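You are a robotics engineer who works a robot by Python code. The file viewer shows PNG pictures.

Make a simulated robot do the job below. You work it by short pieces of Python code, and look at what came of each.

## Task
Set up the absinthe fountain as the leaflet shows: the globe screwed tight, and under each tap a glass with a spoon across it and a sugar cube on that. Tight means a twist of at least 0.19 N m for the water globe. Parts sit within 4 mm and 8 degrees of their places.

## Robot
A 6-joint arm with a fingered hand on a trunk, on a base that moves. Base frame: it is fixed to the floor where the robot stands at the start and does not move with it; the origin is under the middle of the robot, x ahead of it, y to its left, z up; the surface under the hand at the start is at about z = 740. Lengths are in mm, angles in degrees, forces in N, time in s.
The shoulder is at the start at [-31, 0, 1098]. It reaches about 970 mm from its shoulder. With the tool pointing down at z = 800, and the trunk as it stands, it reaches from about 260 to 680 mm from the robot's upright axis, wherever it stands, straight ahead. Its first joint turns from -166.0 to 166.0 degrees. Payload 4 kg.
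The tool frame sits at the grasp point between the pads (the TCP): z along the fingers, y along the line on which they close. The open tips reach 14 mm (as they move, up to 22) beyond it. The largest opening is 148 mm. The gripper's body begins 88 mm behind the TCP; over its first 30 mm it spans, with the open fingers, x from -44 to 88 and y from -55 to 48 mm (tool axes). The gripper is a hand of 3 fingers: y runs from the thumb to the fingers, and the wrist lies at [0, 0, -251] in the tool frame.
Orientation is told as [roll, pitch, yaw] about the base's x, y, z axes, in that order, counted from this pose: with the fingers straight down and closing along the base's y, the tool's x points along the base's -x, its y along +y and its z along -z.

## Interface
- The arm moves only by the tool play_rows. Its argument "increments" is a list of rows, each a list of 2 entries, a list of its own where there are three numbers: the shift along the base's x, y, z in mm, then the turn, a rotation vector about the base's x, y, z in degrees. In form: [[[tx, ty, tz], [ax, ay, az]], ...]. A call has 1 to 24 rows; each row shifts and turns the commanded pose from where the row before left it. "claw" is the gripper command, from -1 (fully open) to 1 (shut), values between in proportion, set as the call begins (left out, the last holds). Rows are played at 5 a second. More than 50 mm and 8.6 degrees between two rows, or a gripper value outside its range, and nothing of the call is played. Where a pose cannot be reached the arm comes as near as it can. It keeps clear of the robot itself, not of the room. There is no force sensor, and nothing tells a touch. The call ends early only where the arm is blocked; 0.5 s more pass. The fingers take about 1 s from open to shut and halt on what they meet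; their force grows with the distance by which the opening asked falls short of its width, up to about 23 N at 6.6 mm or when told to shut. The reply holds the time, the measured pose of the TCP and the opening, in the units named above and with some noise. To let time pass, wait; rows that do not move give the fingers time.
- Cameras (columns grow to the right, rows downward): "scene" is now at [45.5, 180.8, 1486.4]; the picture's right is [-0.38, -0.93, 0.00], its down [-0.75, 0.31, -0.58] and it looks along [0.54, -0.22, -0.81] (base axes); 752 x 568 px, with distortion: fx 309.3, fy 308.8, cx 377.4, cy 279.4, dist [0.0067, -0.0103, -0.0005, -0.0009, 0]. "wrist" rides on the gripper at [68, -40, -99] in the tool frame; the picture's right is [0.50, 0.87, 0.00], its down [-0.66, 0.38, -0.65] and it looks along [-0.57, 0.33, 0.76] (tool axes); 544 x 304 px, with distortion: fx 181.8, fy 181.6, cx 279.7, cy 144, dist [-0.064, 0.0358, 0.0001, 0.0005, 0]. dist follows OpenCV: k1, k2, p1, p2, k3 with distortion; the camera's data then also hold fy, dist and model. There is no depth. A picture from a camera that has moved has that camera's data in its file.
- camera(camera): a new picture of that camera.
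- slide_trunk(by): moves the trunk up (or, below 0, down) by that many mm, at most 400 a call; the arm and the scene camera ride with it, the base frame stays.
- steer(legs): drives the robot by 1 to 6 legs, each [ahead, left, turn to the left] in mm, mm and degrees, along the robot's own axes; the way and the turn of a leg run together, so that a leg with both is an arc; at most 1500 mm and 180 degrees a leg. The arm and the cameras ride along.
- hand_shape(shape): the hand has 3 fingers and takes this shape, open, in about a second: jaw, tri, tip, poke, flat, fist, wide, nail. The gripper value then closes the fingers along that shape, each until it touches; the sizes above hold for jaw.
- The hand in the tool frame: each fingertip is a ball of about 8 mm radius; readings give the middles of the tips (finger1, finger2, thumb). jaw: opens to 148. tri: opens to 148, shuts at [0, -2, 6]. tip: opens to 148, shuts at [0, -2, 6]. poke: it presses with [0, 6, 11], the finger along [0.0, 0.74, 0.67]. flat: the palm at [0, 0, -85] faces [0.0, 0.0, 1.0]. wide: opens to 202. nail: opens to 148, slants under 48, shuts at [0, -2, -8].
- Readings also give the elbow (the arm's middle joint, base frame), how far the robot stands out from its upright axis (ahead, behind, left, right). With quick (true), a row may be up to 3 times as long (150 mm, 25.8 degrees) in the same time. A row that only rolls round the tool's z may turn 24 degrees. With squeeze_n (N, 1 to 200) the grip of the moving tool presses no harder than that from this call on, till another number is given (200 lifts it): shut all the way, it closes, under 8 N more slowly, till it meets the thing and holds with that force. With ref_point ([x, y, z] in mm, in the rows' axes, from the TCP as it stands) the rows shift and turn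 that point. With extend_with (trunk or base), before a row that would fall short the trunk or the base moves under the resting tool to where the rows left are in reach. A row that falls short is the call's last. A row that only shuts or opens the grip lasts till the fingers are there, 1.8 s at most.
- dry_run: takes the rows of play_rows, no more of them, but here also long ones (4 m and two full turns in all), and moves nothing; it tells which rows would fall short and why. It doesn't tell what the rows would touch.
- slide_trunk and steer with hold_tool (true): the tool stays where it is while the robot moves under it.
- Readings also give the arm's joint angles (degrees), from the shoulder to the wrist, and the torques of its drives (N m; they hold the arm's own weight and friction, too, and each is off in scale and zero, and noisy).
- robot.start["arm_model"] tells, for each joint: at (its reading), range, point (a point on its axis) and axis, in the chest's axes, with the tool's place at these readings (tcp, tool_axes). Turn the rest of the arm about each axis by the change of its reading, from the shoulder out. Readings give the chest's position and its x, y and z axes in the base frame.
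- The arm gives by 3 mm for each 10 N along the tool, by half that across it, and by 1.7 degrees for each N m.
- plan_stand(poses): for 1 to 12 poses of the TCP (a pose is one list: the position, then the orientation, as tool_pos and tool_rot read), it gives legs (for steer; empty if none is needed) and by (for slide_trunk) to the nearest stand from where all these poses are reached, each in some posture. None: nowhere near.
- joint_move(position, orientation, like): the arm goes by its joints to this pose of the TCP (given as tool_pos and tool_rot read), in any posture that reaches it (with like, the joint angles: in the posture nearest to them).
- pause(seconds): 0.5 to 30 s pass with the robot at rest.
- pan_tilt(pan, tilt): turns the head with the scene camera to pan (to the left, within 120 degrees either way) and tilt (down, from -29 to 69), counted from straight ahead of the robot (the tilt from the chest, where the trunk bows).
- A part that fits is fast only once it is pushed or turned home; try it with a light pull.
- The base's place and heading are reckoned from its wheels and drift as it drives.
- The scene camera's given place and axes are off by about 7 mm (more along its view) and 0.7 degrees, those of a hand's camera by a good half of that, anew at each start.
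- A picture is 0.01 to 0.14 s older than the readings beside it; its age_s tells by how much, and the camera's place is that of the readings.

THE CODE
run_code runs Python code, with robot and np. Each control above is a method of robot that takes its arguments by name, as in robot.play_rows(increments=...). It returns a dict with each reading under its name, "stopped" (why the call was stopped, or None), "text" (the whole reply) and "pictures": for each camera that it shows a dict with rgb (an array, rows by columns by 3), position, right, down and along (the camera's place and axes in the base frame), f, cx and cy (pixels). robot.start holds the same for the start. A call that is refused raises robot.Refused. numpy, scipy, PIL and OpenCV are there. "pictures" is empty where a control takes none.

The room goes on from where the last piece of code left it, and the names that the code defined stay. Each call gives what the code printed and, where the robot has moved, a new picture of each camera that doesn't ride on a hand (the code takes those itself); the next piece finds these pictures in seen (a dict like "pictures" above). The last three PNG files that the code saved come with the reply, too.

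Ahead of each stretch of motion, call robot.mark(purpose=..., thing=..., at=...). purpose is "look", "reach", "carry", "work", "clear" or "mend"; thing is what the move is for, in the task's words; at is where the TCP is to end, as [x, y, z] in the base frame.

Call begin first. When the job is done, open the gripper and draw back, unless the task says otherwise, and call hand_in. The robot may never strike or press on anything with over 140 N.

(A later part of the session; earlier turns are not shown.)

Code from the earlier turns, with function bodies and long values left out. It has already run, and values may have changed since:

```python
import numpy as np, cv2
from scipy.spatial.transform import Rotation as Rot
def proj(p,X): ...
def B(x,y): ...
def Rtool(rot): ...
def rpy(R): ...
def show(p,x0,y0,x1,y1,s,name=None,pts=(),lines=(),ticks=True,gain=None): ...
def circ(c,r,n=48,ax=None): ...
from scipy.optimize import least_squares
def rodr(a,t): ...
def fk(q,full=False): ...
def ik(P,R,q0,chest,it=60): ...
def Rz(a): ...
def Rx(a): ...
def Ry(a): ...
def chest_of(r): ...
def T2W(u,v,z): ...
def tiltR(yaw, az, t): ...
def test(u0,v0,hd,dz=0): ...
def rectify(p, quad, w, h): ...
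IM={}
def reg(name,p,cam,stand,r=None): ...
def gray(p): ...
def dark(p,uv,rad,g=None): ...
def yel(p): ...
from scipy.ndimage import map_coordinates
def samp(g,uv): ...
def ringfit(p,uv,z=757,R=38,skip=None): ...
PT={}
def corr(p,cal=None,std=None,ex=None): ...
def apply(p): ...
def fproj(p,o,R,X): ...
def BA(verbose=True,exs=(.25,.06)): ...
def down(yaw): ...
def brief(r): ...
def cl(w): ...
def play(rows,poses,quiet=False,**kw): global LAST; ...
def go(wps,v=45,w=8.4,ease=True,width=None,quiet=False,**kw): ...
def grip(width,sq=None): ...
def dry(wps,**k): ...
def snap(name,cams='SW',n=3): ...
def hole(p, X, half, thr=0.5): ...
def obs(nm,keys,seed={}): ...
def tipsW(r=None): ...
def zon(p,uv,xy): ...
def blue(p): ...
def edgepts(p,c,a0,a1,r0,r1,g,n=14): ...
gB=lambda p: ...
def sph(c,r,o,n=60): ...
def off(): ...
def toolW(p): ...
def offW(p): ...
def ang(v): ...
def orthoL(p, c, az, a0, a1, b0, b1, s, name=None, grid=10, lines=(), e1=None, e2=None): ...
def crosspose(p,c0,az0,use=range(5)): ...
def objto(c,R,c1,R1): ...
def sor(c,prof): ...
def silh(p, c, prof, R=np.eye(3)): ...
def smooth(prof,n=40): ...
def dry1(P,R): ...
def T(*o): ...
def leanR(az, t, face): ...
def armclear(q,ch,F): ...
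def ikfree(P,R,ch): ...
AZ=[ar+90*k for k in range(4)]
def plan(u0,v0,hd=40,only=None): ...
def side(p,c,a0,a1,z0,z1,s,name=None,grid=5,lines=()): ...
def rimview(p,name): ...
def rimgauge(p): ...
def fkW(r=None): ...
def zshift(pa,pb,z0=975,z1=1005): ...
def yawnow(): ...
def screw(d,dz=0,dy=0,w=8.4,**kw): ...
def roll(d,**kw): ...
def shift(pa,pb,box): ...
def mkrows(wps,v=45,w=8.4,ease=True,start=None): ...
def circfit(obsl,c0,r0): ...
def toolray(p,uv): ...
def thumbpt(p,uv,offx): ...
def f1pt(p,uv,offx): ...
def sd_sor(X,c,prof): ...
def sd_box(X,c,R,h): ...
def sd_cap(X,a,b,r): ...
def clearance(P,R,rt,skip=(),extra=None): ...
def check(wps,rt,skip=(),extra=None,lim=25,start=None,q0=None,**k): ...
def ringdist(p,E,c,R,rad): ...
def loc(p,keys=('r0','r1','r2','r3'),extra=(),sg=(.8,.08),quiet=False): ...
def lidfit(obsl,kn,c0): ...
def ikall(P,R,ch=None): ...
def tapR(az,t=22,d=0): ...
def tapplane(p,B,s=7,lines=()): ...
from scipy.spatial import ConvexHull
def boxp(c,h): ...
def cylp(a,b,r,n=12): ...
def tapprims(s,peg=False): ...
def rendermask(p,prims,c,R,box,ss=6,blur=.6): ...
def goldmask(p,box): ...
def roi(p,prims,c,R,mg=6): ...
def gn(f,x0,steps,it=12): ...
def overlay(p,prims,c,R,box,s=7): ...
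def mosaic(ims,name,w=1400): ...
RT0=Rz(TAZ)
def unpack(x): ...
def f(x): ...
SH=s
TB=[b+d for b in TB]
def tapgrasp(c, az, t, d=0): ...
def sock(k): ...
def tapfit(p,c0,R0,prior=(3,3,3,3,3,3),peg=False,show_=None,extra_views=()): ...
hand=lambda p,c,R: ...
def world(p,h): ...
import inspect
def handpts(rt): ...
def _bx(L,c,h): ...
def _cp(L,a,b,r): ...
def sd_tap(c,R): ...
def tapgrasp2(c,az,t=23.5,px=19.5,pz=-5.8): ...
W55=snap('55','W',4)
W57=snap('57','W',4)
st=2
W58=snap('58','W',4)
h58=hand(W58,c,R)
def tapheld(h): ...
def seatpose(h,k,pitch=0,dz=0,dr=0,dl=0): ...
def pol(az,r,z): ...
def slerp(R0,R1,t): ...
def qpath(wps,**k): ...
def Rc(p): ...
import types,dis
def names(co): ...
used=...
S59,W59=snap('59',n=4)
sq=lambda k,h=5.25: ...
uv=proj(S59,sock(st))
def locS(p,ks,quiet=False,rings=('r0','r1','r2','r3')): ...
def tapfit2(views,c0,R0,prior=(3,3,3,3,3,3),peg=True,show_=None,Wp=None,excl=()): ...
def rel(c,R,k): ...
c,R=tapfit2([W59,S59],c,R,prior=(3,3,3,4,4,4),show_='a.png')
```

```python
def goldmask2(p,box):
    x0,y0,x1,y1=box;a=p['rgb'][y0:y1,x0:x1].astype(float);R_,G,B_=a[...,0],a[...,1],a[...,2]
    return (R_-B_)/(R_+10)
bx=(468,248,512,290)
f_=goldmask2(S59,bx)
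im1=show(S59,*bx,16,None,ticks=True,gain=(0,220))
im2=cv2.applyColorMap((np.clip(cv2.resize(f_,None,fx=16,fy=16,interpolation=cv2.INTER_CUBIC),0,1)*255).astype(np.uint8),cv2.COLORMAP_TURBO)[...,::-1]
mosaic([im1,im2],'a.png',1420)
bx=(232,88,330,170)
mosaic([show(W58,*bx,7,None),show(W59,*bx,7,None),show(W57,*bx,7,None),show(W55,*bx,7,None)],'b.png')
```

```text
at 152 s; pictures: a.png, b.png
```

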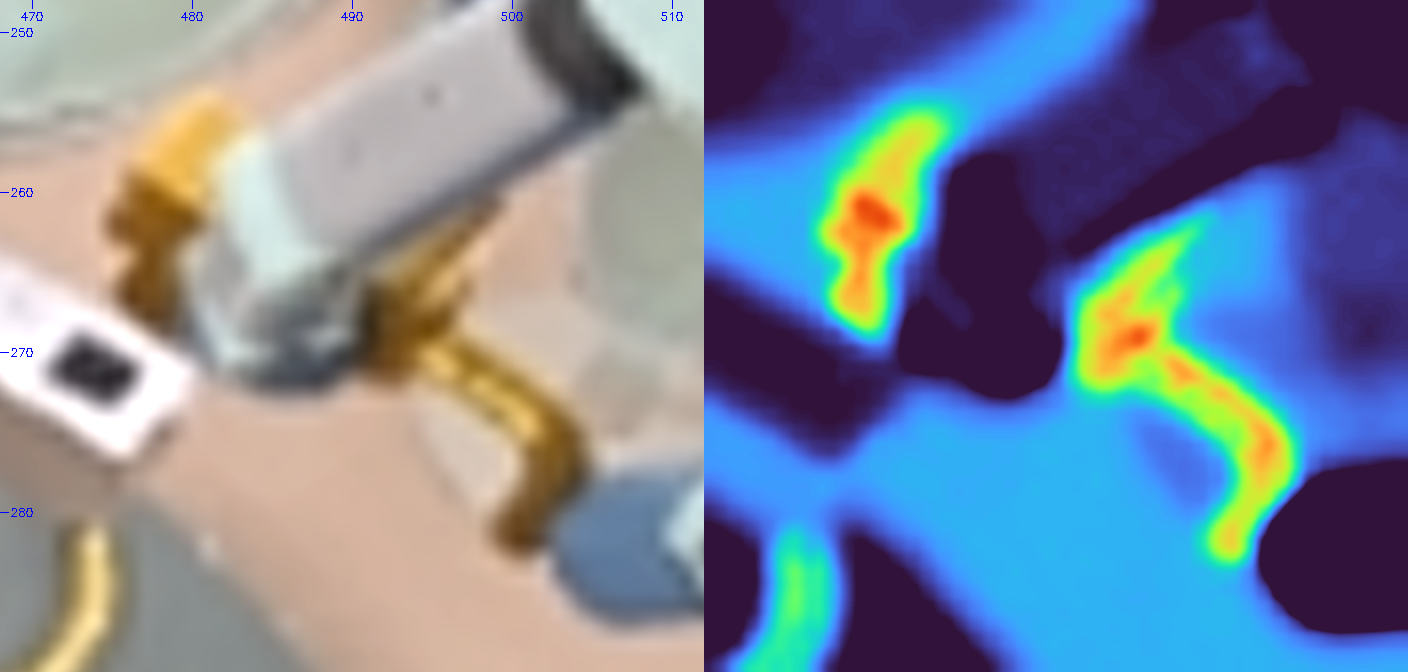

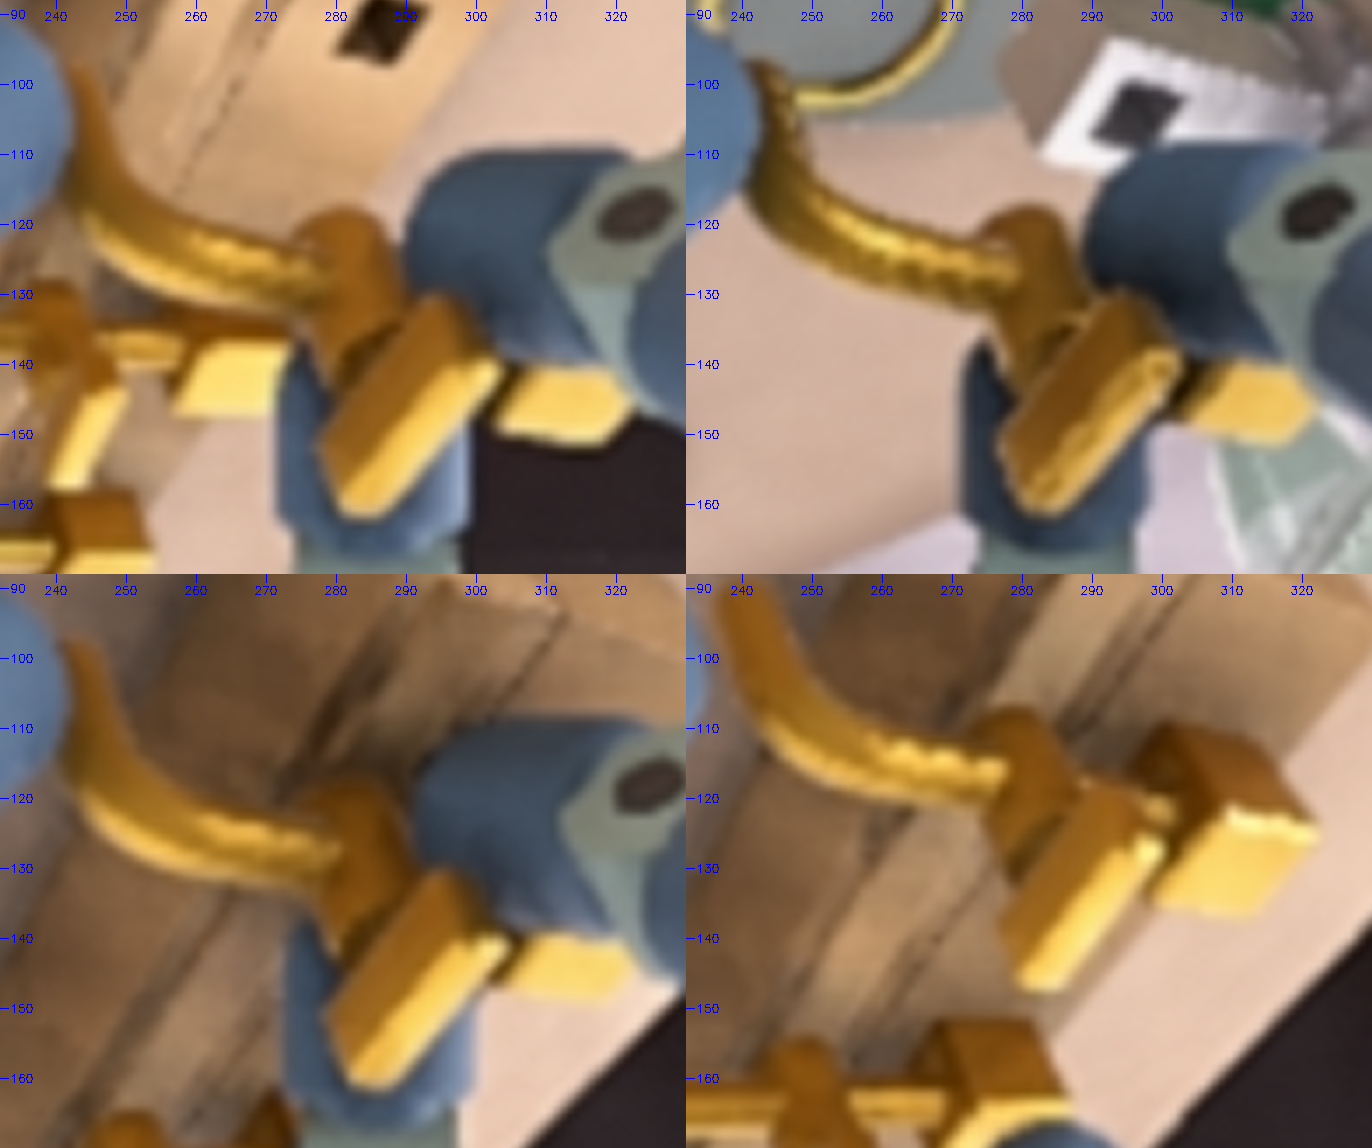

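```python
def occmask(q,Wp,cref,ss=3,mg=1.5,all_=False):
    h,w=q['rgb'].shape[:2];occ=np.zeros((h*ss,w*ss),np.uint8)
    if Wp is None: return occ
    tp_,R_=toolW(Wp);hp,hr,hl=handpts(np.hypot(Wp['tips'][:,0],Wp['tips'][:,1]));dc=np.linalg.norm(cref-q['position'])
    for X,r_,l in zip(hp,hr,hl):
        Xw=tp_+R_@X
        if (q['cam']=='wrist' and (l[:2] in('f1','f3') or (all_ and l[:2]=='f2'))) or (q['cam']!='wrist' and (np.linalg.norm(Xw-q['position'])<dc+3 or l[:2]=='f3')):
            S_=proj(q,sph(Xw,r_+mg,q['position'],20))*ss
            if np.abs(S_).max()<9000: cv2.fillPoly(occ,[np.round(S_).astype(np.int32)],1)
    return occ
def contour(q,prims,c,R,occ,step=1.,d=2.):
    Rq=Rc(q);H_=[];UVs=[]
    for Q in prims:
        uv=fproj(q,q['position'],Rq,c+Q@R.T);UVs.append(uv);H_.append(ConvexHull(uv))
    out=[]
    for i,(h,uv) in enumerate(zip(H_,UVs)):
        v=h.vertices;acc=0
        for a,b in zip(v,np.roll(v,-1)):
            e=uv[b]-uv[a];L=np.linalg.norm(e)
            if L<1e-6: continue
            n=np.array([e[1],-e[0]])/L;s=(step-acc)%step
            for t in np.arange(s,L,step)/L:
                x=uv[a]+t*e;ok=True
                for j,h2 in enumerate(H_):
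                    if j!=i and min((h2.equations[:,:2]@(x+n*k_)+h2.equations[:,2]).max() for k_ in(.15,d))<0: ok=False;break
                if not ok: continue
                xi=np.round(x*3).astype(int)
                if xi.min()<12 or xi[1]>=occ.shape[0]-12 or xi[0]>=occ.shape[1]-12 or occ[xi[1],xi[0]]: continue
                out.append((i,a,b,t,x,n))
            acc=(acc+L)%step
    return out
def edgeoff(q,x,n,d):
    if 'lin' not in q: q['lin']=(q['rgb'].astype(float)/255)**1.6
    s=np.linspace(-d,d,21);Pn=x[:,None,:]+s[None,:,None]*n[:,None,:]
    v=np.stack([map_coordinates(q['lin'][...,k],[Pn[...,1],Pn[...,0]],order=1) for k in range(3)],-1)
    ci=v[:,:3].mean(1);co=v[:,-3:].mean(1)
    # weigh the blue channel most: brass has almost none, whatever its shading
    wt=np.array([.35,.45,1.]);df=(co-ci)*wt;a=((v-ci[:,None])*wt*df[:,None]).sum(2)/((df*df).sum(1)[:,None]+1e-9)
    a=np.clip(a,0,1);o=d-np.trapezoid(a,s,axis=1)
    return o,np.linalg.norm(df,axis=1),ci,co
def isgold(c_): g=c_**(1/1.6);return (g[:,0]-g[:,2])/(g[:,0]+.04)
def edgefit(items,primf,poses,shape=None,skeys=(),prior=(3,3,3,5,5,5),its=5,piv=(27,0,-8),test=None,sprior=1.5,quiet=False):
    # items: (picture, index of pose, occlusion mask)
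    poses=[(np.array(c,float),np.array(R)) for c,R in poses];piv=np.array(piv,float);n=len(poses);x=np.zeros(6*n+len(skeys))
    def un(x):
        ps=[]
        for i,(c0,R0) in enumerate(poses):
            R=R0@Rot.from_rotvec(np.radians(x[6*i+3:6*i+6])).as_matrix();ps.append((c0+R0@(x[6*i:6*i+3]+piv)-R@piv,R))
        s=dict(shape or {});[s.__setitem__(k,s[k]+x[6*n+j]) for j,k in enumerate(skeys)]
        return ps,s
    for it in range(its):
        ps,s=un(x);pr=primf(s);D=[];base=np.cumsum([0]+[len(Q) for Q in pr])
        for q,k,occ in items:
            d=(2.6 if q['cam']=='wrist' else 1.6)*(1.3 if it==0 else 1)
            C=contour(q,pr,*ps[k],occ,1. if q['cam']=='wrist' else .7,d)
            if not C: continue
            X=np.array([c_[4] for c_ in C]);N=np.array([c_[5] for c_ in C]);o,st_,ci,co=edgeoff(q,X,N,d)
            ok=(st_>.03)&(test(ci,co) if test else (isgold(ci)>.42)&(isgold(ci)-isgold(co)>.15))
            ia=np.array([base[c_[0]]+c_[1] for c_ in C])[ok];ib=np.array([base[c_[0]]+c_[2] for c_ in C])[ok];t=np.array([c_[3] for c_ in C])[ok][:,None]
            D.append((q,k,ia,ib,t,(X+N*o[:,None])[ok],N[ok],Rc(q)))
        def f(x):
            ps,s=un(x);Vv=np.vstack(primf(s) if skeys else pr);r=[]
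            for q,k,ia,ib,t,T,N,Rq in D:
                c,R=ps[k];uv=fproj(q,q['position'],Rq,c+Vv@R.T);r.append(((uv[ia]*(1-t)+uv[ib]*t-T)*N).sum(1)/(.5 if q['cam']=='wrist' else .3))
            return np.concatenate(r+[x[:6*n]/np.tile(prior,n),x[6*n:]/sprior])
        so=least_squares(f,x,loss='soft_l1',diff_step=None,x_scale=1.);x=so.x
    sd=np.sqrt(np.diag(np.linalg.inv(so.jac.T@so.jac)))
    ps,s=un(x)
    if not quiet:
        for i in range(n): print(' d',x[6*i:6*i+6],'sd',sd[6*i:6*i+6])
        print(' n',[len(d_[2]) for d_ in D],'rms %.2f'%np.sqrt(np.mean(so.fun**2)))
    edgefit.D=D
    return ps,s
def showfit(D,ps,prims,name,sw=7,ssn=14):
    ims=[]
    for q,k,ia,ib,t,T,N,Rq in D:
        bx=roi(q,prims,*ps[k],7);s_=sw if q['cam']=='wrist' else ssn;im=overlay(q,prims,*ps[k],bx,s_)
        for u in T: cv2.circle(im,(int((u[0]-bx[0])*s_),int((u[1]-bx[1])*s_)),2,(0,255,255),-1)
        ims.append(im)
    mosaic(ims,name)
SH2={k:float(v) for k,v in SH.items()};SH2.update(bw=7.6,bh=17.3,pr=4.,vr=5.7,hw=10.5,ht=2.7,sz=-29.,v0=-15.8,h1=11.4)
its_=[(IM[k],i,occmask(IM[k],IM[k],TB[0])) for i,k in enumerate(['W50','W51','W55','W56'])]
ps,SH3=edgefit(its_,lambda s:tapprims(s),[(TB[0]+RT0@[1,0,.5],RT0)]*4,SH2,('bw','pz','pr','vx','vr','v0','hw','ht','h0','h1','sx','br','sz'),prior=(1.2,1.2,1.,1.5,1.5,1.5),sprior=1.)
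print({k:round(v,1) for k,v in SH3.items()})
showfit(edgefit.D,ps,tapprims(SH3),'a.png')
```

```text
d [ 0.45 -1.03 -0.81 -0.12  0.63  0.13] sd [0.77 0.2  0.62 0.4  0.56 0.24]
 d [ 2.07 -2.5   1.5  -0.9  -2.76 -1.16] sd [0.51 0.35 0.44 0.5  0.47 0.4 ]
 d [ 1.47 -0.57 -0.24  0.78 -1.08 -0.13] sd [0.51 0.33 0.44 0.47 0.49 0.38]
 d [-0.28 -0.85 -0.32 -0.09  0.25  1.83] sd [0.51 0.36 0.41 0.53 0.46 0.46]
 n [159, 228, 239, 197] rms 0.71
{'bw': np.float64(7.5), 'bh': 17.3, 'pz': np.float64(-6.6), 'pr': np.float64(3.4), 'vx': np.float64(29.0), 'vr': np.float64(5.7), 'v0': np.float64(-13.7), 'v1': 3.2, 'hw': np.float64(9.7), 'ht': np.float64(2.8), 'h0': np.float64(4.1), 'h1': np.float64(12.5), 'sx': np.float64(55.3), 'br': np.float64(8.6), 'sz': np.float64(-28.4), 'pw': 4.5, 'pl': 15.0}
at 152 s; pictures: a.png
```

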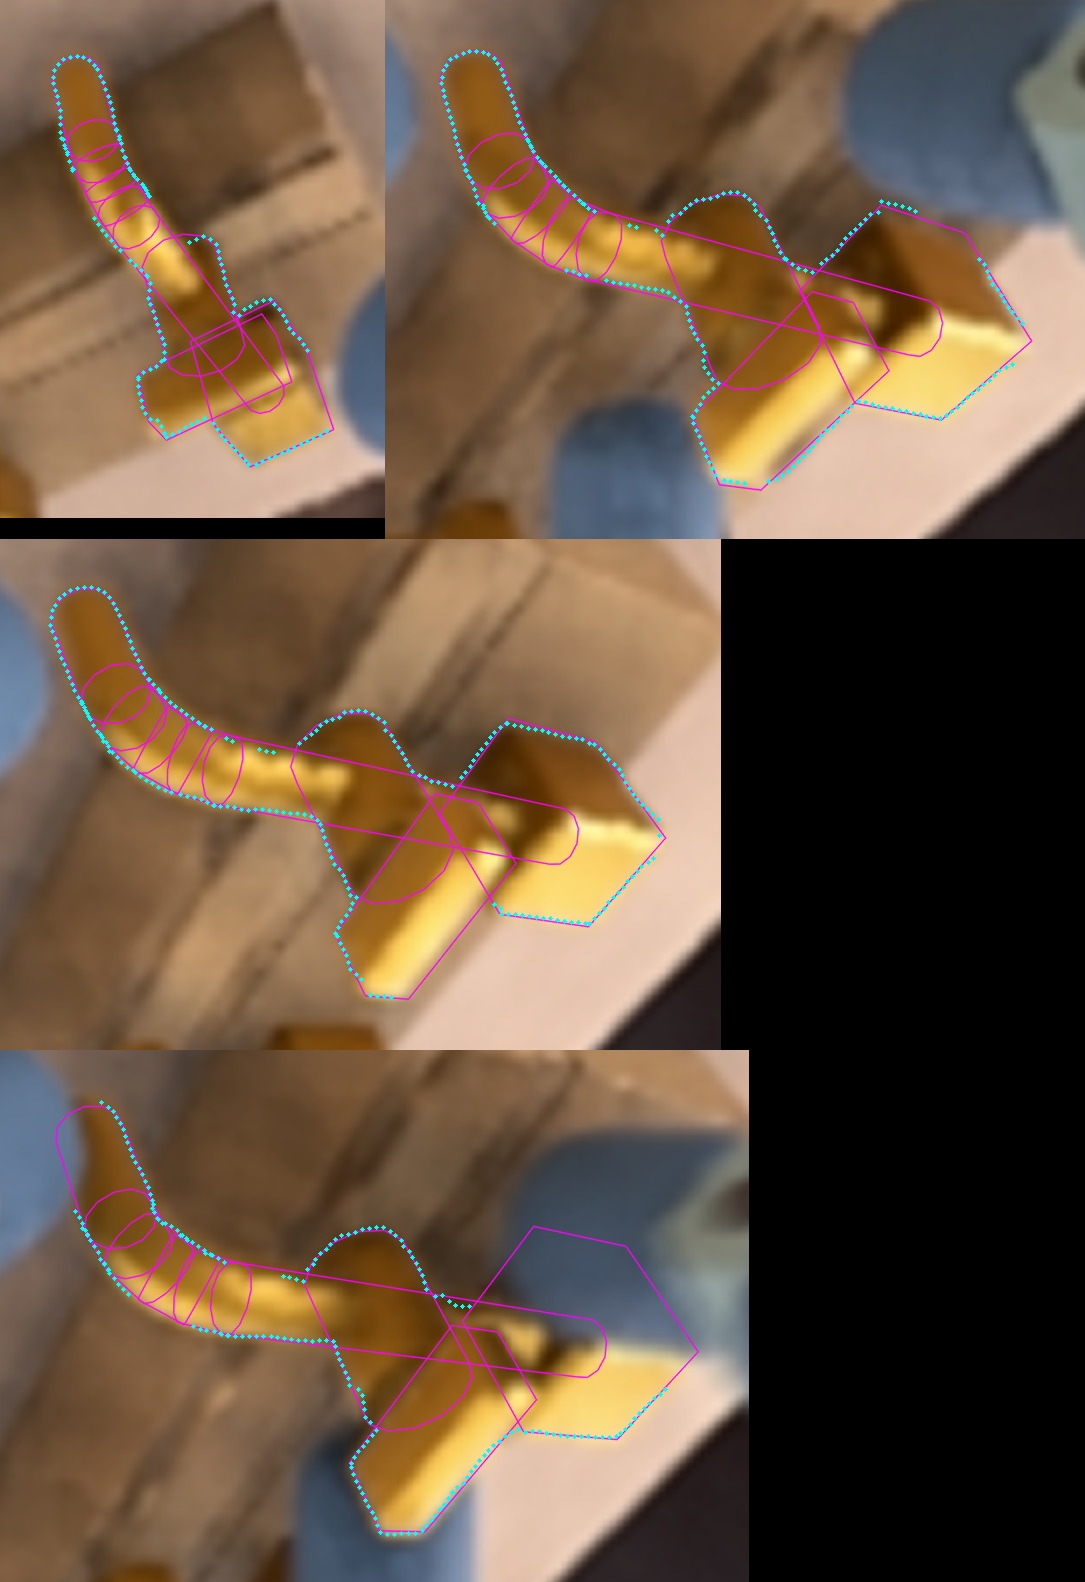

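```python
def occtaps(q,occ,L,ss=3):
    occ=occ.copy()
    for c_,R_ in L:
        for Q in tapprims(SH2):
            uv=fproj(q,q['position'],Rc(q),c_+Q@R_.T)*ss;h=cv2.convexHull(np.round(uv).astype(np.int32));cv2.fillConvexPoly(occ,h,1);cv2.polylines(occ,[h],True,1,14)
    return occ
its_=[];P_=[]
for k,ti in [('W50',0),('W51',0),('W55',0),('W49',0),('W49',1),('W55',1),('W56',1),('W55',2),('W56',2),('W58',2),('W51',1),('W51',2)]:
    q=IM[k];o_=occmask(q,q,TB[0],all_=True);o_=occtaps(q,o_,[(TB[j]+RT0@[1.5,0,0],RT0) for j in range(4) if j!=ti])
    its_.append((q,len(P_),o_));P_.append((TB[ti]+RT0@[1,0,.3],RT0))
ps,SH3=edgefit(its_,lambda s:tapprims(s),P_,SH2,('bw','bh','pz','pr','vx','vr','v0','hw','ht','h0','h1','sx','br','sz'),prior=(1.2,1.2,1.,.7,.9,1.2),sprior=1.,its=4)
print({k:round(float(v),1) for k,v in SH3.items()})
showfit(edgefit.D[4:],ps,tapprims(SH3),'a.png',sw=6)
```

```text
d [ 0.82 -1.09 -0.89 -0.44  1.15 -0.09] sd [0.64 0.17 0.56 0.38 0.49 0.22]
 d [ 1.92 -2.4   0.85 -1.58 -1.83 -1.23] sd [0.34 0.25 0.32 0.4  0.33 0.28]
 d [ 2.   -1.11  0.19  0.02 -1.25 -0.95] sd [0.34 0.24 0.33 0.35 0.34 0.26]
 d [ 0.56  0.14  0.61  0.33  0.39 -0.3 ] sd [0.81 0.17 0.84 0.52 0.66 0.26]
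 d [-0.11 -0.38 -0.59 -0.11  1.31  0.98] sd [0.71 0.36 0.77 0.53 0.71 0.39]
 d [ 0.83  1.22 -2.37  1.95  0.87  1.9 ] sd [0.37 0.46 0.37 0.68 0.36 0.45]
 d [ 0.04  0.9  -1.89  1.09  0.18  2.07] sd [0.36 0.49 0.35 0.69 0.34 0.51]
 d [ 0.42 -0.15 -3.34  0.02  0.58 -1.79] sd [0.36 0.67 0.38 0.6  0.39 0.71]
 d [-0.26 -0.33 -2.34  0.01  0.07 -2.54] sd [0.38 0.78 0.39 0.61 0.43 0.81]
 d [-1.34 -0.36 -1.86 -0.57 -0.68 -0.89] sd [0.43 0.8  0.56 0.83 0.42 0.65]
 d [ 0.84  0.23 -1.64  2.43  0.43  2.08] sd [0.4  0.55 0.46 1.16 0.58 0.87]
 d [ 0.76 -2.11 -1.5  -0.27 -0.94 -4.02] sd [0.47 1.06 0.55 0.66 0.5  0.83]
 n [160, 230, 236, 112, 118, 203, 173, 168, 153, 160, 132, 142] rms 0.90
{'bw': 7.8, 'bh': 16.9, 'pz': -5.6, 'pr': 3.2, 'vx': 29.0, 'vr': 5.9, 'v0': -12.6, 'v1': 3.2, 'hw': 8.9, 'ht': 3.2, 'h0': 5.2, 'h1': 13.4, 'sx': 56.0, 'br': 10.4, 'sz': -26.8, 'pw': 4.5, 'pl': 15.0}
at 152 s; pictures: a.png
```

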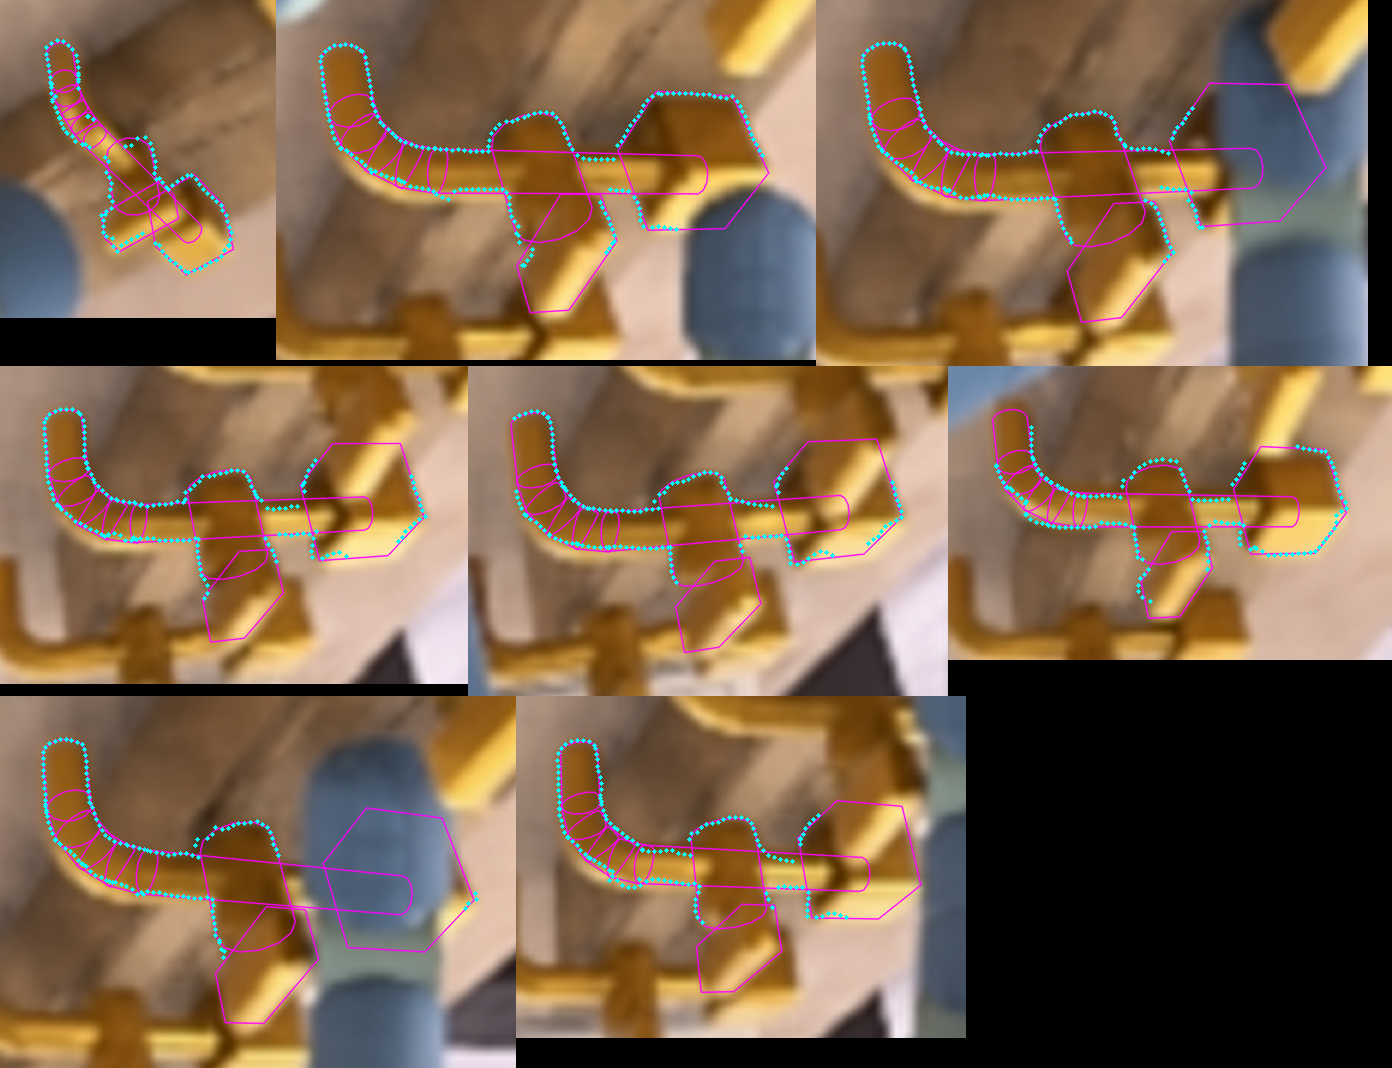

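```python
def edgeoff(q,x,n,d):
    key='feat_'+edgeoff.mode
    if key not in q:
        a=q['rgb'].astype(float);q[key]=edgeoff.feats[edgeoff.mode](a)
    s=np.linspace(-d,d,21);Pn=x[:,None,:]+s[None,:,None]*n[:,None,:]
    v=map_coordinates(q[key],[Pn[...,1],Pn[...,0]],order=1)
    ci=v[:,:3].mean(1);co=v[:,-3:].mean(1);df=co-ci
    a=np.clip((v-ci[:,None])/np.where(np.abs(df)<1e-6,1e-6,df)[:,None],0,1);o=d-np.trapezoid(a,s,axis=1)
    return o,np.abs(df)/255,ci,co
edgeoff.feats={'gold':lambda a:np.minimum(a[...,0]-1.3*a[...,2],115)};edgeoff.mode='gold'
gtest=lambda ci,co:(ci>58)&(ci-co>35)
SH2.update(pz=-5.5,v0=-12.6,h0=5,h1=13.4,v1=5,vx=28.5,sx=55.5,br=9.5,sz=-27.,bh=16,hw=10)
P_=[(c_-[0,0,2],R_) for c_,R_ in P_]
ps,SH3=edgefit(its_,lambda s:tapprims(s),P_,SH2,('bw','bh','pz','pr','vx','vr','v0','hw','ht','h0','h1','sx','br','sz'),prior=(1.2,1.2,1.5,.7,.9,1.2),sprior=1.,its=4,test=gtest)
print({k:round(float(v),1) for k,v in SH3.items()})
showfit(edgefit.D,ps,tapprims(SH3),'a.png',sw=5)
```

```text
d [-1.08 -0.41  0.03  0.04  0.77 -0.1 ] sd [0.61 0.17 0.51 0.34 0.39 0.22]
 d [ 1.09 -1.18  1.51 -1.18 -0.15  0.15] sd [0.32 0.23 0.29 0.35 0.27 0.23]
 d [ 0.66  0.45  0.22 -0.02  0.9   0.84] sd [0.3  0.21 0.28 0.31 0.28 0.21]
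 d [-0.79  0.5   1.6   0.54  0.64  0.1 ] sd [0.91 0.19 0.95 0.49 0.59 0.23]
 d [-0.98  0.06  1.78  0.69  0.01 -0.35] sd [0.92 0.44 0.95 0.59 0.51 0.33]
 d [ 0.69  2.1  -0.02 -0.1   0.19  4.01] sd [0.33 0.42 0.32 0.48 0.28 0.38]
 d [ 0.23  1.23  1.28 -0.32  0.15  4.1 ] sd [0.33 0.47 0.33 0.54 0.31 0.44]
 d [ 0.34  0.76 -0.47  0.01  0.35 -0.26] sd [0.34 0.65 0.35 0.59 0.33 0.58]
 d [-0.07  0.09  0.79 -0.49 -0.41 -0.72] sd [0.33 0.7  0.33 0.72 0.37 0.71]
 d [-0.9  -0.57  0.21  0.63  0.41 -0.44] sd [0.37 0.69 0.48 0.81 0.34 0.49]
 d [ 0.88  0.58  1.29 -0.19  0.68  5.56] sd [0.36 0.5  0.4  0.63 0.49 0.78]
 d [ 0.25  0.17  0.22 -0.09 -0.25 -0.99] sd [0.34 0.72 0.37 0.58 0.38 0.67]
 n [175, 260, 265, 131, 137, 203, 171, 169, 158, 161, 132, 146] rms 0.41
{'bw': 7.5, 'bh': 15.9, 'pz': -6.6, 'pr': 3.3, 'vx': 28.4, 'vr': 5.5, 'v0': -13.2, 'v1': 5.0, 'hw': 9.7, 'ht': 2.4, 'h0': 4.9, 'h1': 12.4, 'sx': 55.6, 'br': 9.3, 'sz': -28.0, 'pw': 4.5, 'pl': 15.0}
at 152 s; pictures: a.png
```

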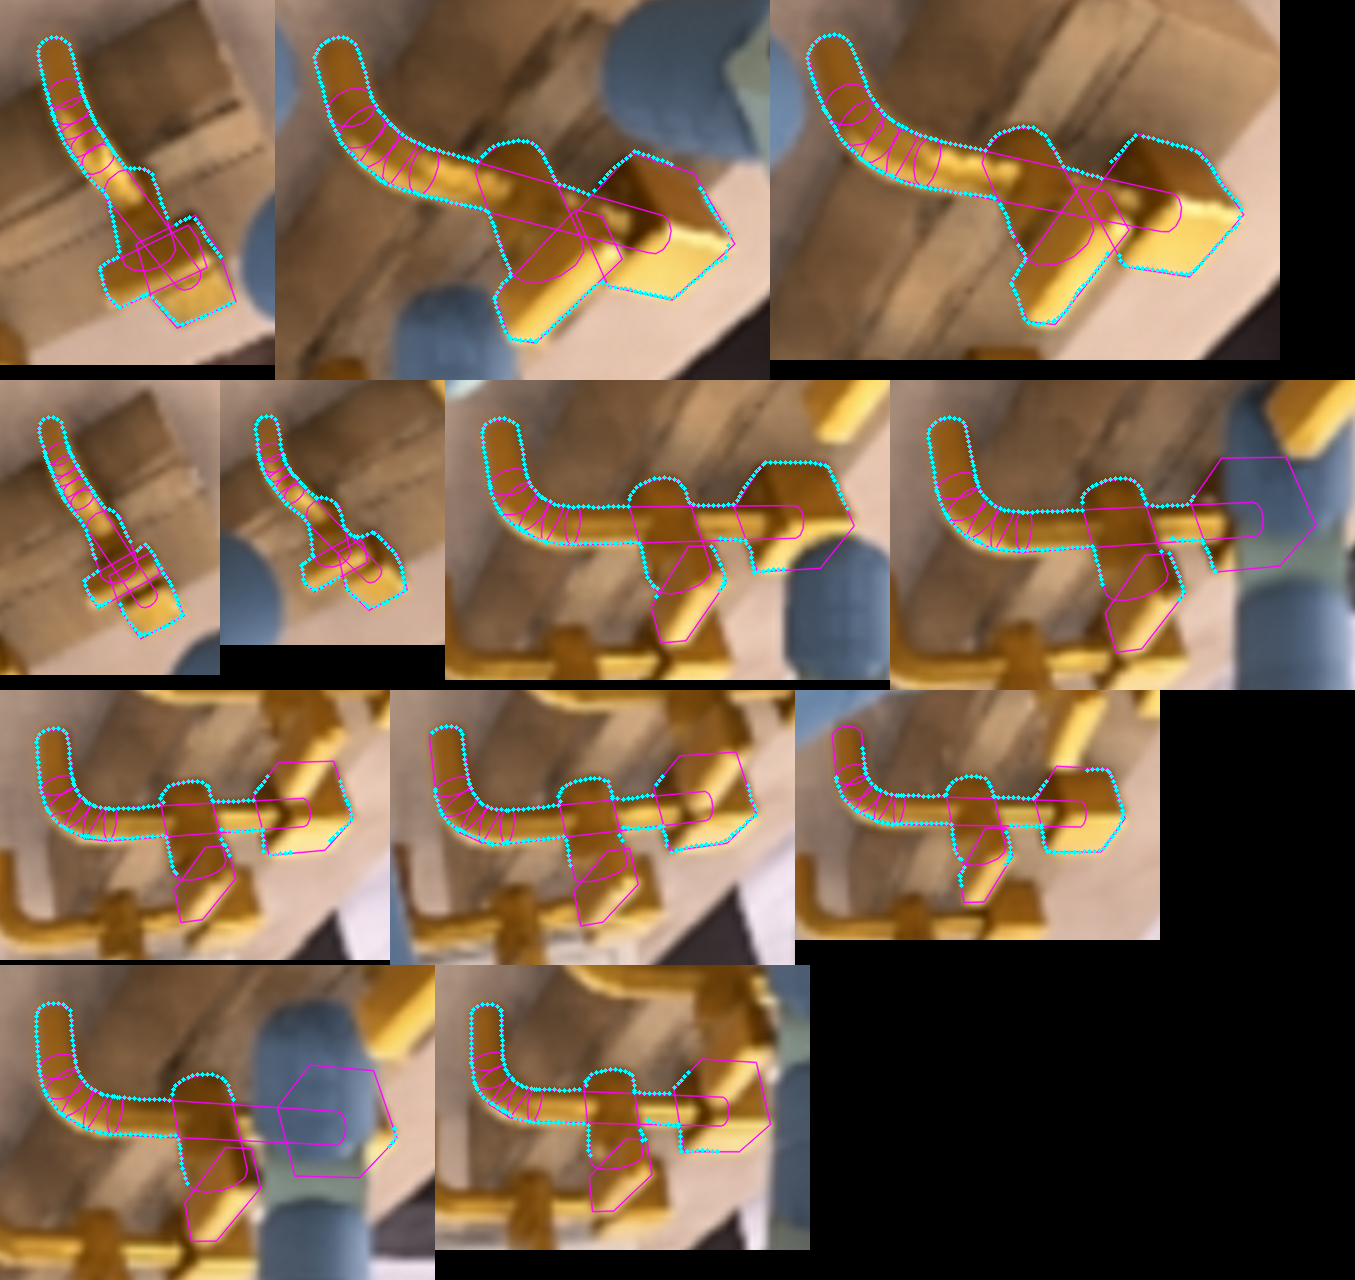

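```python
SHn={k:float(v) for k,v in SH3.items()}
def occrings(q,occ,ss=3):
    occ=occ.copy()
    for k in range(4):
        S_=proj(q,circ(PT['r%d'%k],35.6))*ss
        if np.abs(S_).max()<9000: cv2.polylines(occ,[np.round(S_).astype(np.int32)],True,1,22 if q['cam']=='wrist' else 12)
    return occ
def fitheld(views,c0,R0,prior=(2,2,2,4,4,4),others=(),name=None,Wp=None,**k):
    Wp=Wp or views[0]
    it=[(q,0,occrings(q,occtaps(q,occmask(q,Wp,c0+R0@[27,0,-8],mg=1.8 if q['cam']=='wrist' else .5),others))) for q in views]
    ps,s=edgefit(it,lambda s:tapprims(s,True),[(c0,R0)],SHn,prior=prior,test=gtest,**k)
    if name: showfit(edgefit.D,ps,tapprims(s,True),name)
    return ps[0]
oth=[(TB[j]+[0,0,-1],RT0) for j in (1,2,3)]
c57,R57=fitheld([W57],TB[0]+[0,0,-1]+offW(W57),RT0,prior=(2,2,2,2,2,3),others=oth);h57=hand(W57,c57,R57);print(h57[0],np.degrees(Rot.from_matrix(RT0.T@R57).as_rotvec()))
c58,R58=fitheld([W58],*world(W58,h57),others=oth,name='b.png');h58=hand(W58,c58,R58);print(h58[0],np.degrees(Rot.from_matrix(RT0.T@R58).as_rotvec()))
def rel(c,R,k):
    Rk=Rz(AZ[k]);print('angles',np.degrees(Rot.from_matrix(Rk.T@R).as_rotvec()),'block',(c-sock(k))@Rk,'peg tip',(c+R@[0,0,-SHn['bh']-SHn['pl']]-sock(k))@Rk)
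c,R=fitheld([W59],*world(W59,h58));rel(c,R,st);print(hand(W59,c,R)[0])
c,R=fitheld([W59,S59],c,R,name='a.png');rel(c,R,st);print(hand(W59,c,R)[0])
```

```text
d [0. 0. 0. 0. 0. 0.] sd [2. 2. 2. 2. 2. 3.]
 n [0] rms 0.00
[ 58.68 390.45 394.66] [0. 0. 0.]
 d [0. 0. 0. 0. 0. 0.] sd [2. 2. 2. 4. 4. 4.]
 n [0] rms 0.00
[ 58.68 390.45 394.66] [0.11 0.16 0.  ]
 d [0. 0. 0. 0. 0. 0.] sd [2. 2. 2. 4. 4. 4.]
 n [0] rms 0.00
angles [ 0.91 -1.66 -2.34] block [-477.99  -35.25 -177.97] peg tip [-477.09  -34.78 -208.87]
[ 58.68 390.5  394.65]
 d [0. 0. 0. 0. 0. 0.] sd [2. 2. 2. 4. 4. 4.]
 n [0, 0] rms 0.00
angles [ 0.91 -1.66 -2.34] block [-477.99  -35.25 -177.97] peg tip [-477.09  -34.78 -208.87]
[ 58.68 390.5  394.65]
at 152 s; pictures: b.png, a.png
```

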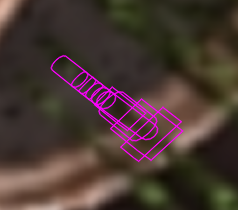

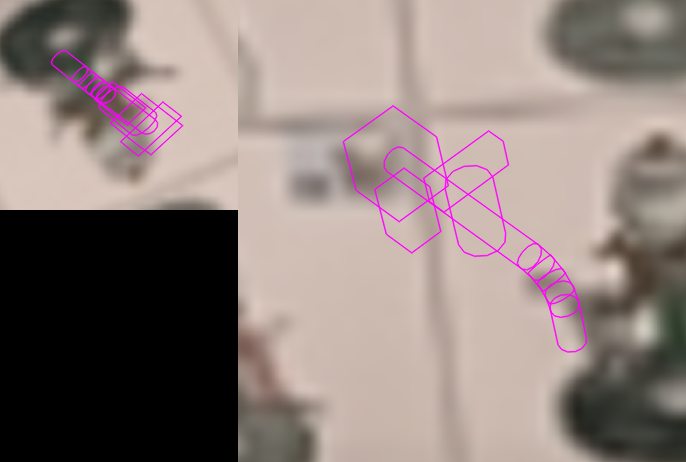

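```python
c57,R57=fitheld([W57],TB[0]+[0,0,-1]+RT0@[1.5,0,0],RT0,prior=(2,2,2,2,2,3),others=oth);h57=hand(W57,c57,R57);print(h57[0],np.degrees(Rot.from_matrix(RT0.T@R57).as_rotvec()))
c58,R58=fitheld([W58],*world(W58,h57),others=oth,name='b.png');h58=hand(W58,c58,R58);print(h58[0],np.degrees(Rot.from_matrix(RT0.T@R58).as_rotvec()))
c,R=fitheld([W59],*world(W59,h58));rel(c,R,st);print(hand(W59,c,R)[0])
c,R=fitheld([W59,S59],c,R,name='a.png');rel(c,R,st);print(hand(W59,c,R)[0])
```

```text
d [ 1.11 -0.91  0.93 -2.17  3.26  1.25] sd [0.22 0.21 0.22 0.38 0.31 0.31]
 n [181] rms 0.38
[ 1.22 26.82  6.77] [-2.17  3.26  1.25]
 d [ 0.34  0.25  0.06  1.02  1.54 -0.8 ] sd [0.2  0.22 0.22 0.42 0.27 0.28]
 n [169] rms 0.50
[ 0.71 26.57  5.86] [-1.08  4.95  0.4 ]
 d [ 1.13 -0.72 -0.07 -0.04  1.44 -0.11] sd [0.21 0.21 0.22 0.5  0.26 0.27]
 n [178] rms 0.36
angles [-0.21  4.59 -2.03] block [ 6.83 -2.1  50.73] peg tip [ 4.35 -2.17 19.91]
[ 1.35 25.49  4.85]
 d [-0.9   0.86 -0.96  0.17  0.41  0.29] sd [0.15 0.17 0.18 0.49 0.26 0.27]
 n [174, 66] rms 0.51
angles [-0.02  5.   -1.75] block [ 5.96 -1.38 50.03] peg tip [ 3.26 -1.35 19.23]
[ 0.68 26.07  5.84]
at 152 s; pictures: b.png, a.png
```

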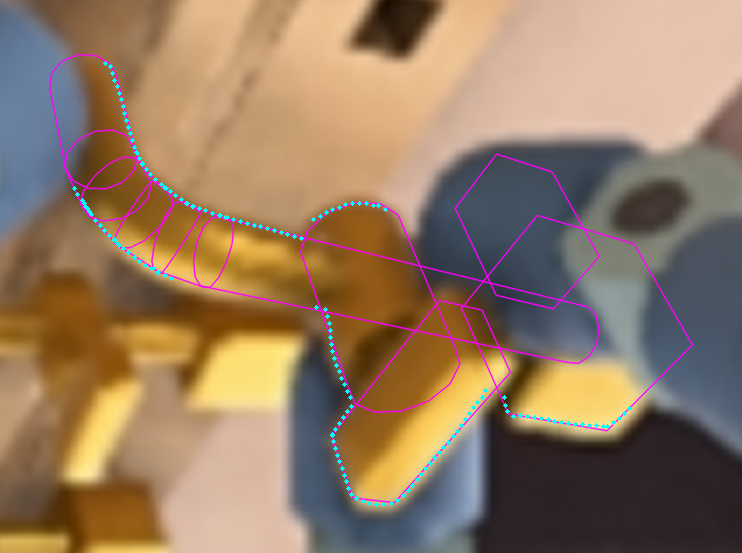

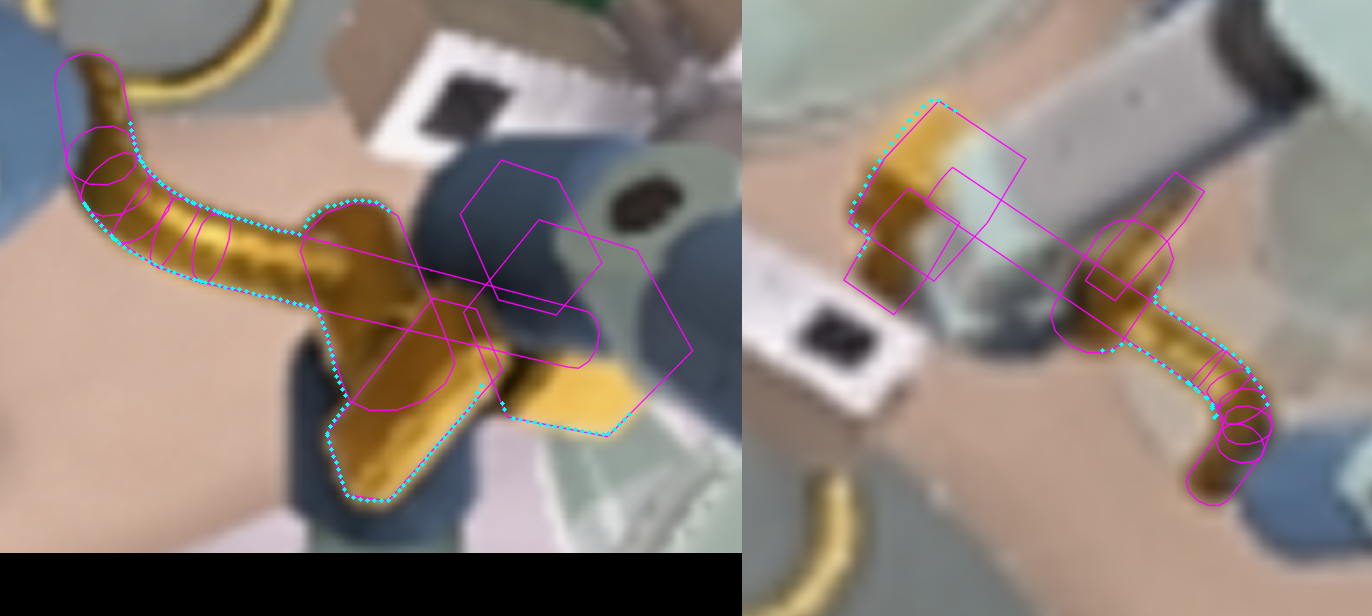

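```python
SHn['pl']=13.
h59=hand(W59,c,R);c59,R59=c,R
tp_,R_=toolW(W59)
L=[[tp_+R_@[r_*np.cos(a),r_*np.sin(a),z_] for a in np.linspace(0,2*np.pi,60)] for r_,z_ in [(48,-89),(48,-115)]]
show(S59,430,180,580,300,9,'a.png',lines=L)
def objpose(k,pitch,dz,dr=0,dl=0):
    # tap pose with the middle of its peg on the socket's axis; dz above the seat
    Rk=Rz(AZ[k]);Rt=Rk@rodr([0,1,0],np.radians(pitch));piv=np.array([0,0,-SHn['bh']-8.])
    return sock(k)+[0,0,SHn['bh']+dz]+piv+Rk@[dr,dl,0]-Rt@piv,Rt
for pit in (2,2.5,3,3.5):
    P,Rh=objto(c59,R59,*objpose(st,pit,0))
    print(pit,P,np.degrees(np.arccos(-Rh[2,2])).round(1),{k:(round(float(v[0]),1),str(v[1])) for k,v in clearance(P+off(),Rh,[11,11,42]).items() if v[0]<25})
print(off(),offW(W59))
```

```text
2 [ 590.33 -126.    963.97] 18.6 {'globe': (1.9, 'palm'), 'cross': (6.4, 'f1tip'), 'lid': (20.7, 'palm')}
2.5 [ 590.25 -126.16  963.73] 19.1 {'globe': (2.9, 'palm'), 'cross': (6.3, 'f1tip'), 'lid': (21.9, 'palm')}
3 [ 590.17 -126.31  963.48] 19.6 {'globe': (3.9, 'palm'), 'cross': (6.3, 'f1tip'), 'lid': (23.0, 'palm')}
3.5 [ 590.09 -126.47  963.24] 20.1 {'globe': (4.9, 'palm'), 'cross': (6.3, 'f1tip'), 'lid': (24.2, 'palm')}
[-0.68 -1.06  1.2 ] [-0.64  0.39  0.66]
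at 152 s; pictures: a.png
```

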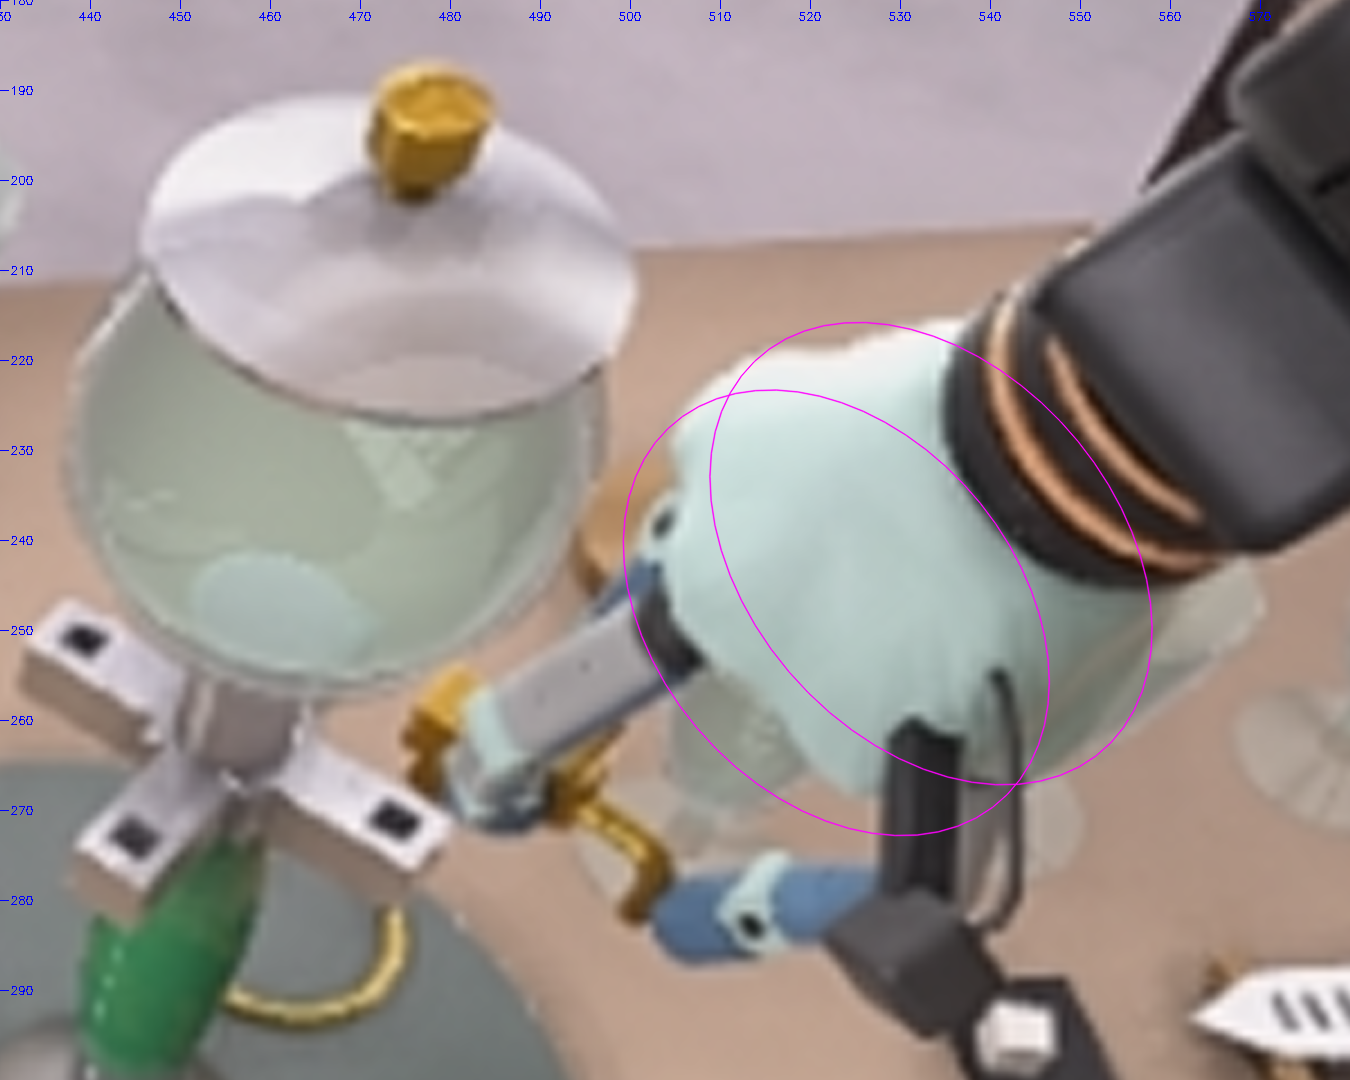

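```python
P,Rh=objto(c59,R59,*objpose(st,1.9,16.5))
go([(P,Rh,7)],v=7,w=1.5,ease=False)
S60,W60=snap('60',n=4)
locS(W60,[1]);locS(S60,[0,1],rings=('r0','r1','r2'))
c,R=fitheld([W60,S60],*world(W60,h59),name='a.png');rel(c,R,st);print(hand(W60,c,R)[0])
uv=proj(S60,sock(st));show(S60,uv[0]-20,uv[1]-25,uv[0]+40,uv[1]+20,18,'c.png',lines=[sq(st)],gain=(0,240));
```

```text
t 152.9 pos [589.6, -126.2, 981.7] rot [18.9, -0.8, -27.0] err [-0.78 -0.26  1.2 ] [ 0.38 -0.21 -0.28] w 35.4  
  tips [[10.0, 4.8, 6.3], [-7.6, 3.5, 6.2], [0.6, -42.1, 6.1]] q [37.3, 2.1, 0.0, 131.4, 38.8, 36.5, -95.1] tau [1.34, -11.11, -0.28, -5.01, 0.29, 0.06, -0.12]
sock 1 [-0.96 -0.43] 100
loc W60 4 [ 0.72  0.35 -0.09 -0.04  0.03 -0.02] res 0.18
sock 0 [ 0.17 -0.1 ] 84
sock 1 [ 0.23 -0.23] 93
loc S60 5 [-0.2   0.17  0.14 -0.01  0.   -0.02] res 0.13
 d [-1.17  0.05  1.04 -0.2   0.27  0.34] sd [0.18 0.19 0.2  0.53 0.27 0.28]
 n [165, 53] rms 0.59
angles [-0.36  2.56  0.45] block [ 0.9   0.   34.59] peg tip [-0.39 -0.18  5.7 ]
[ 0.75 27.48  5.05]
at 153 s; pictures: scene, a.png, c.png
```

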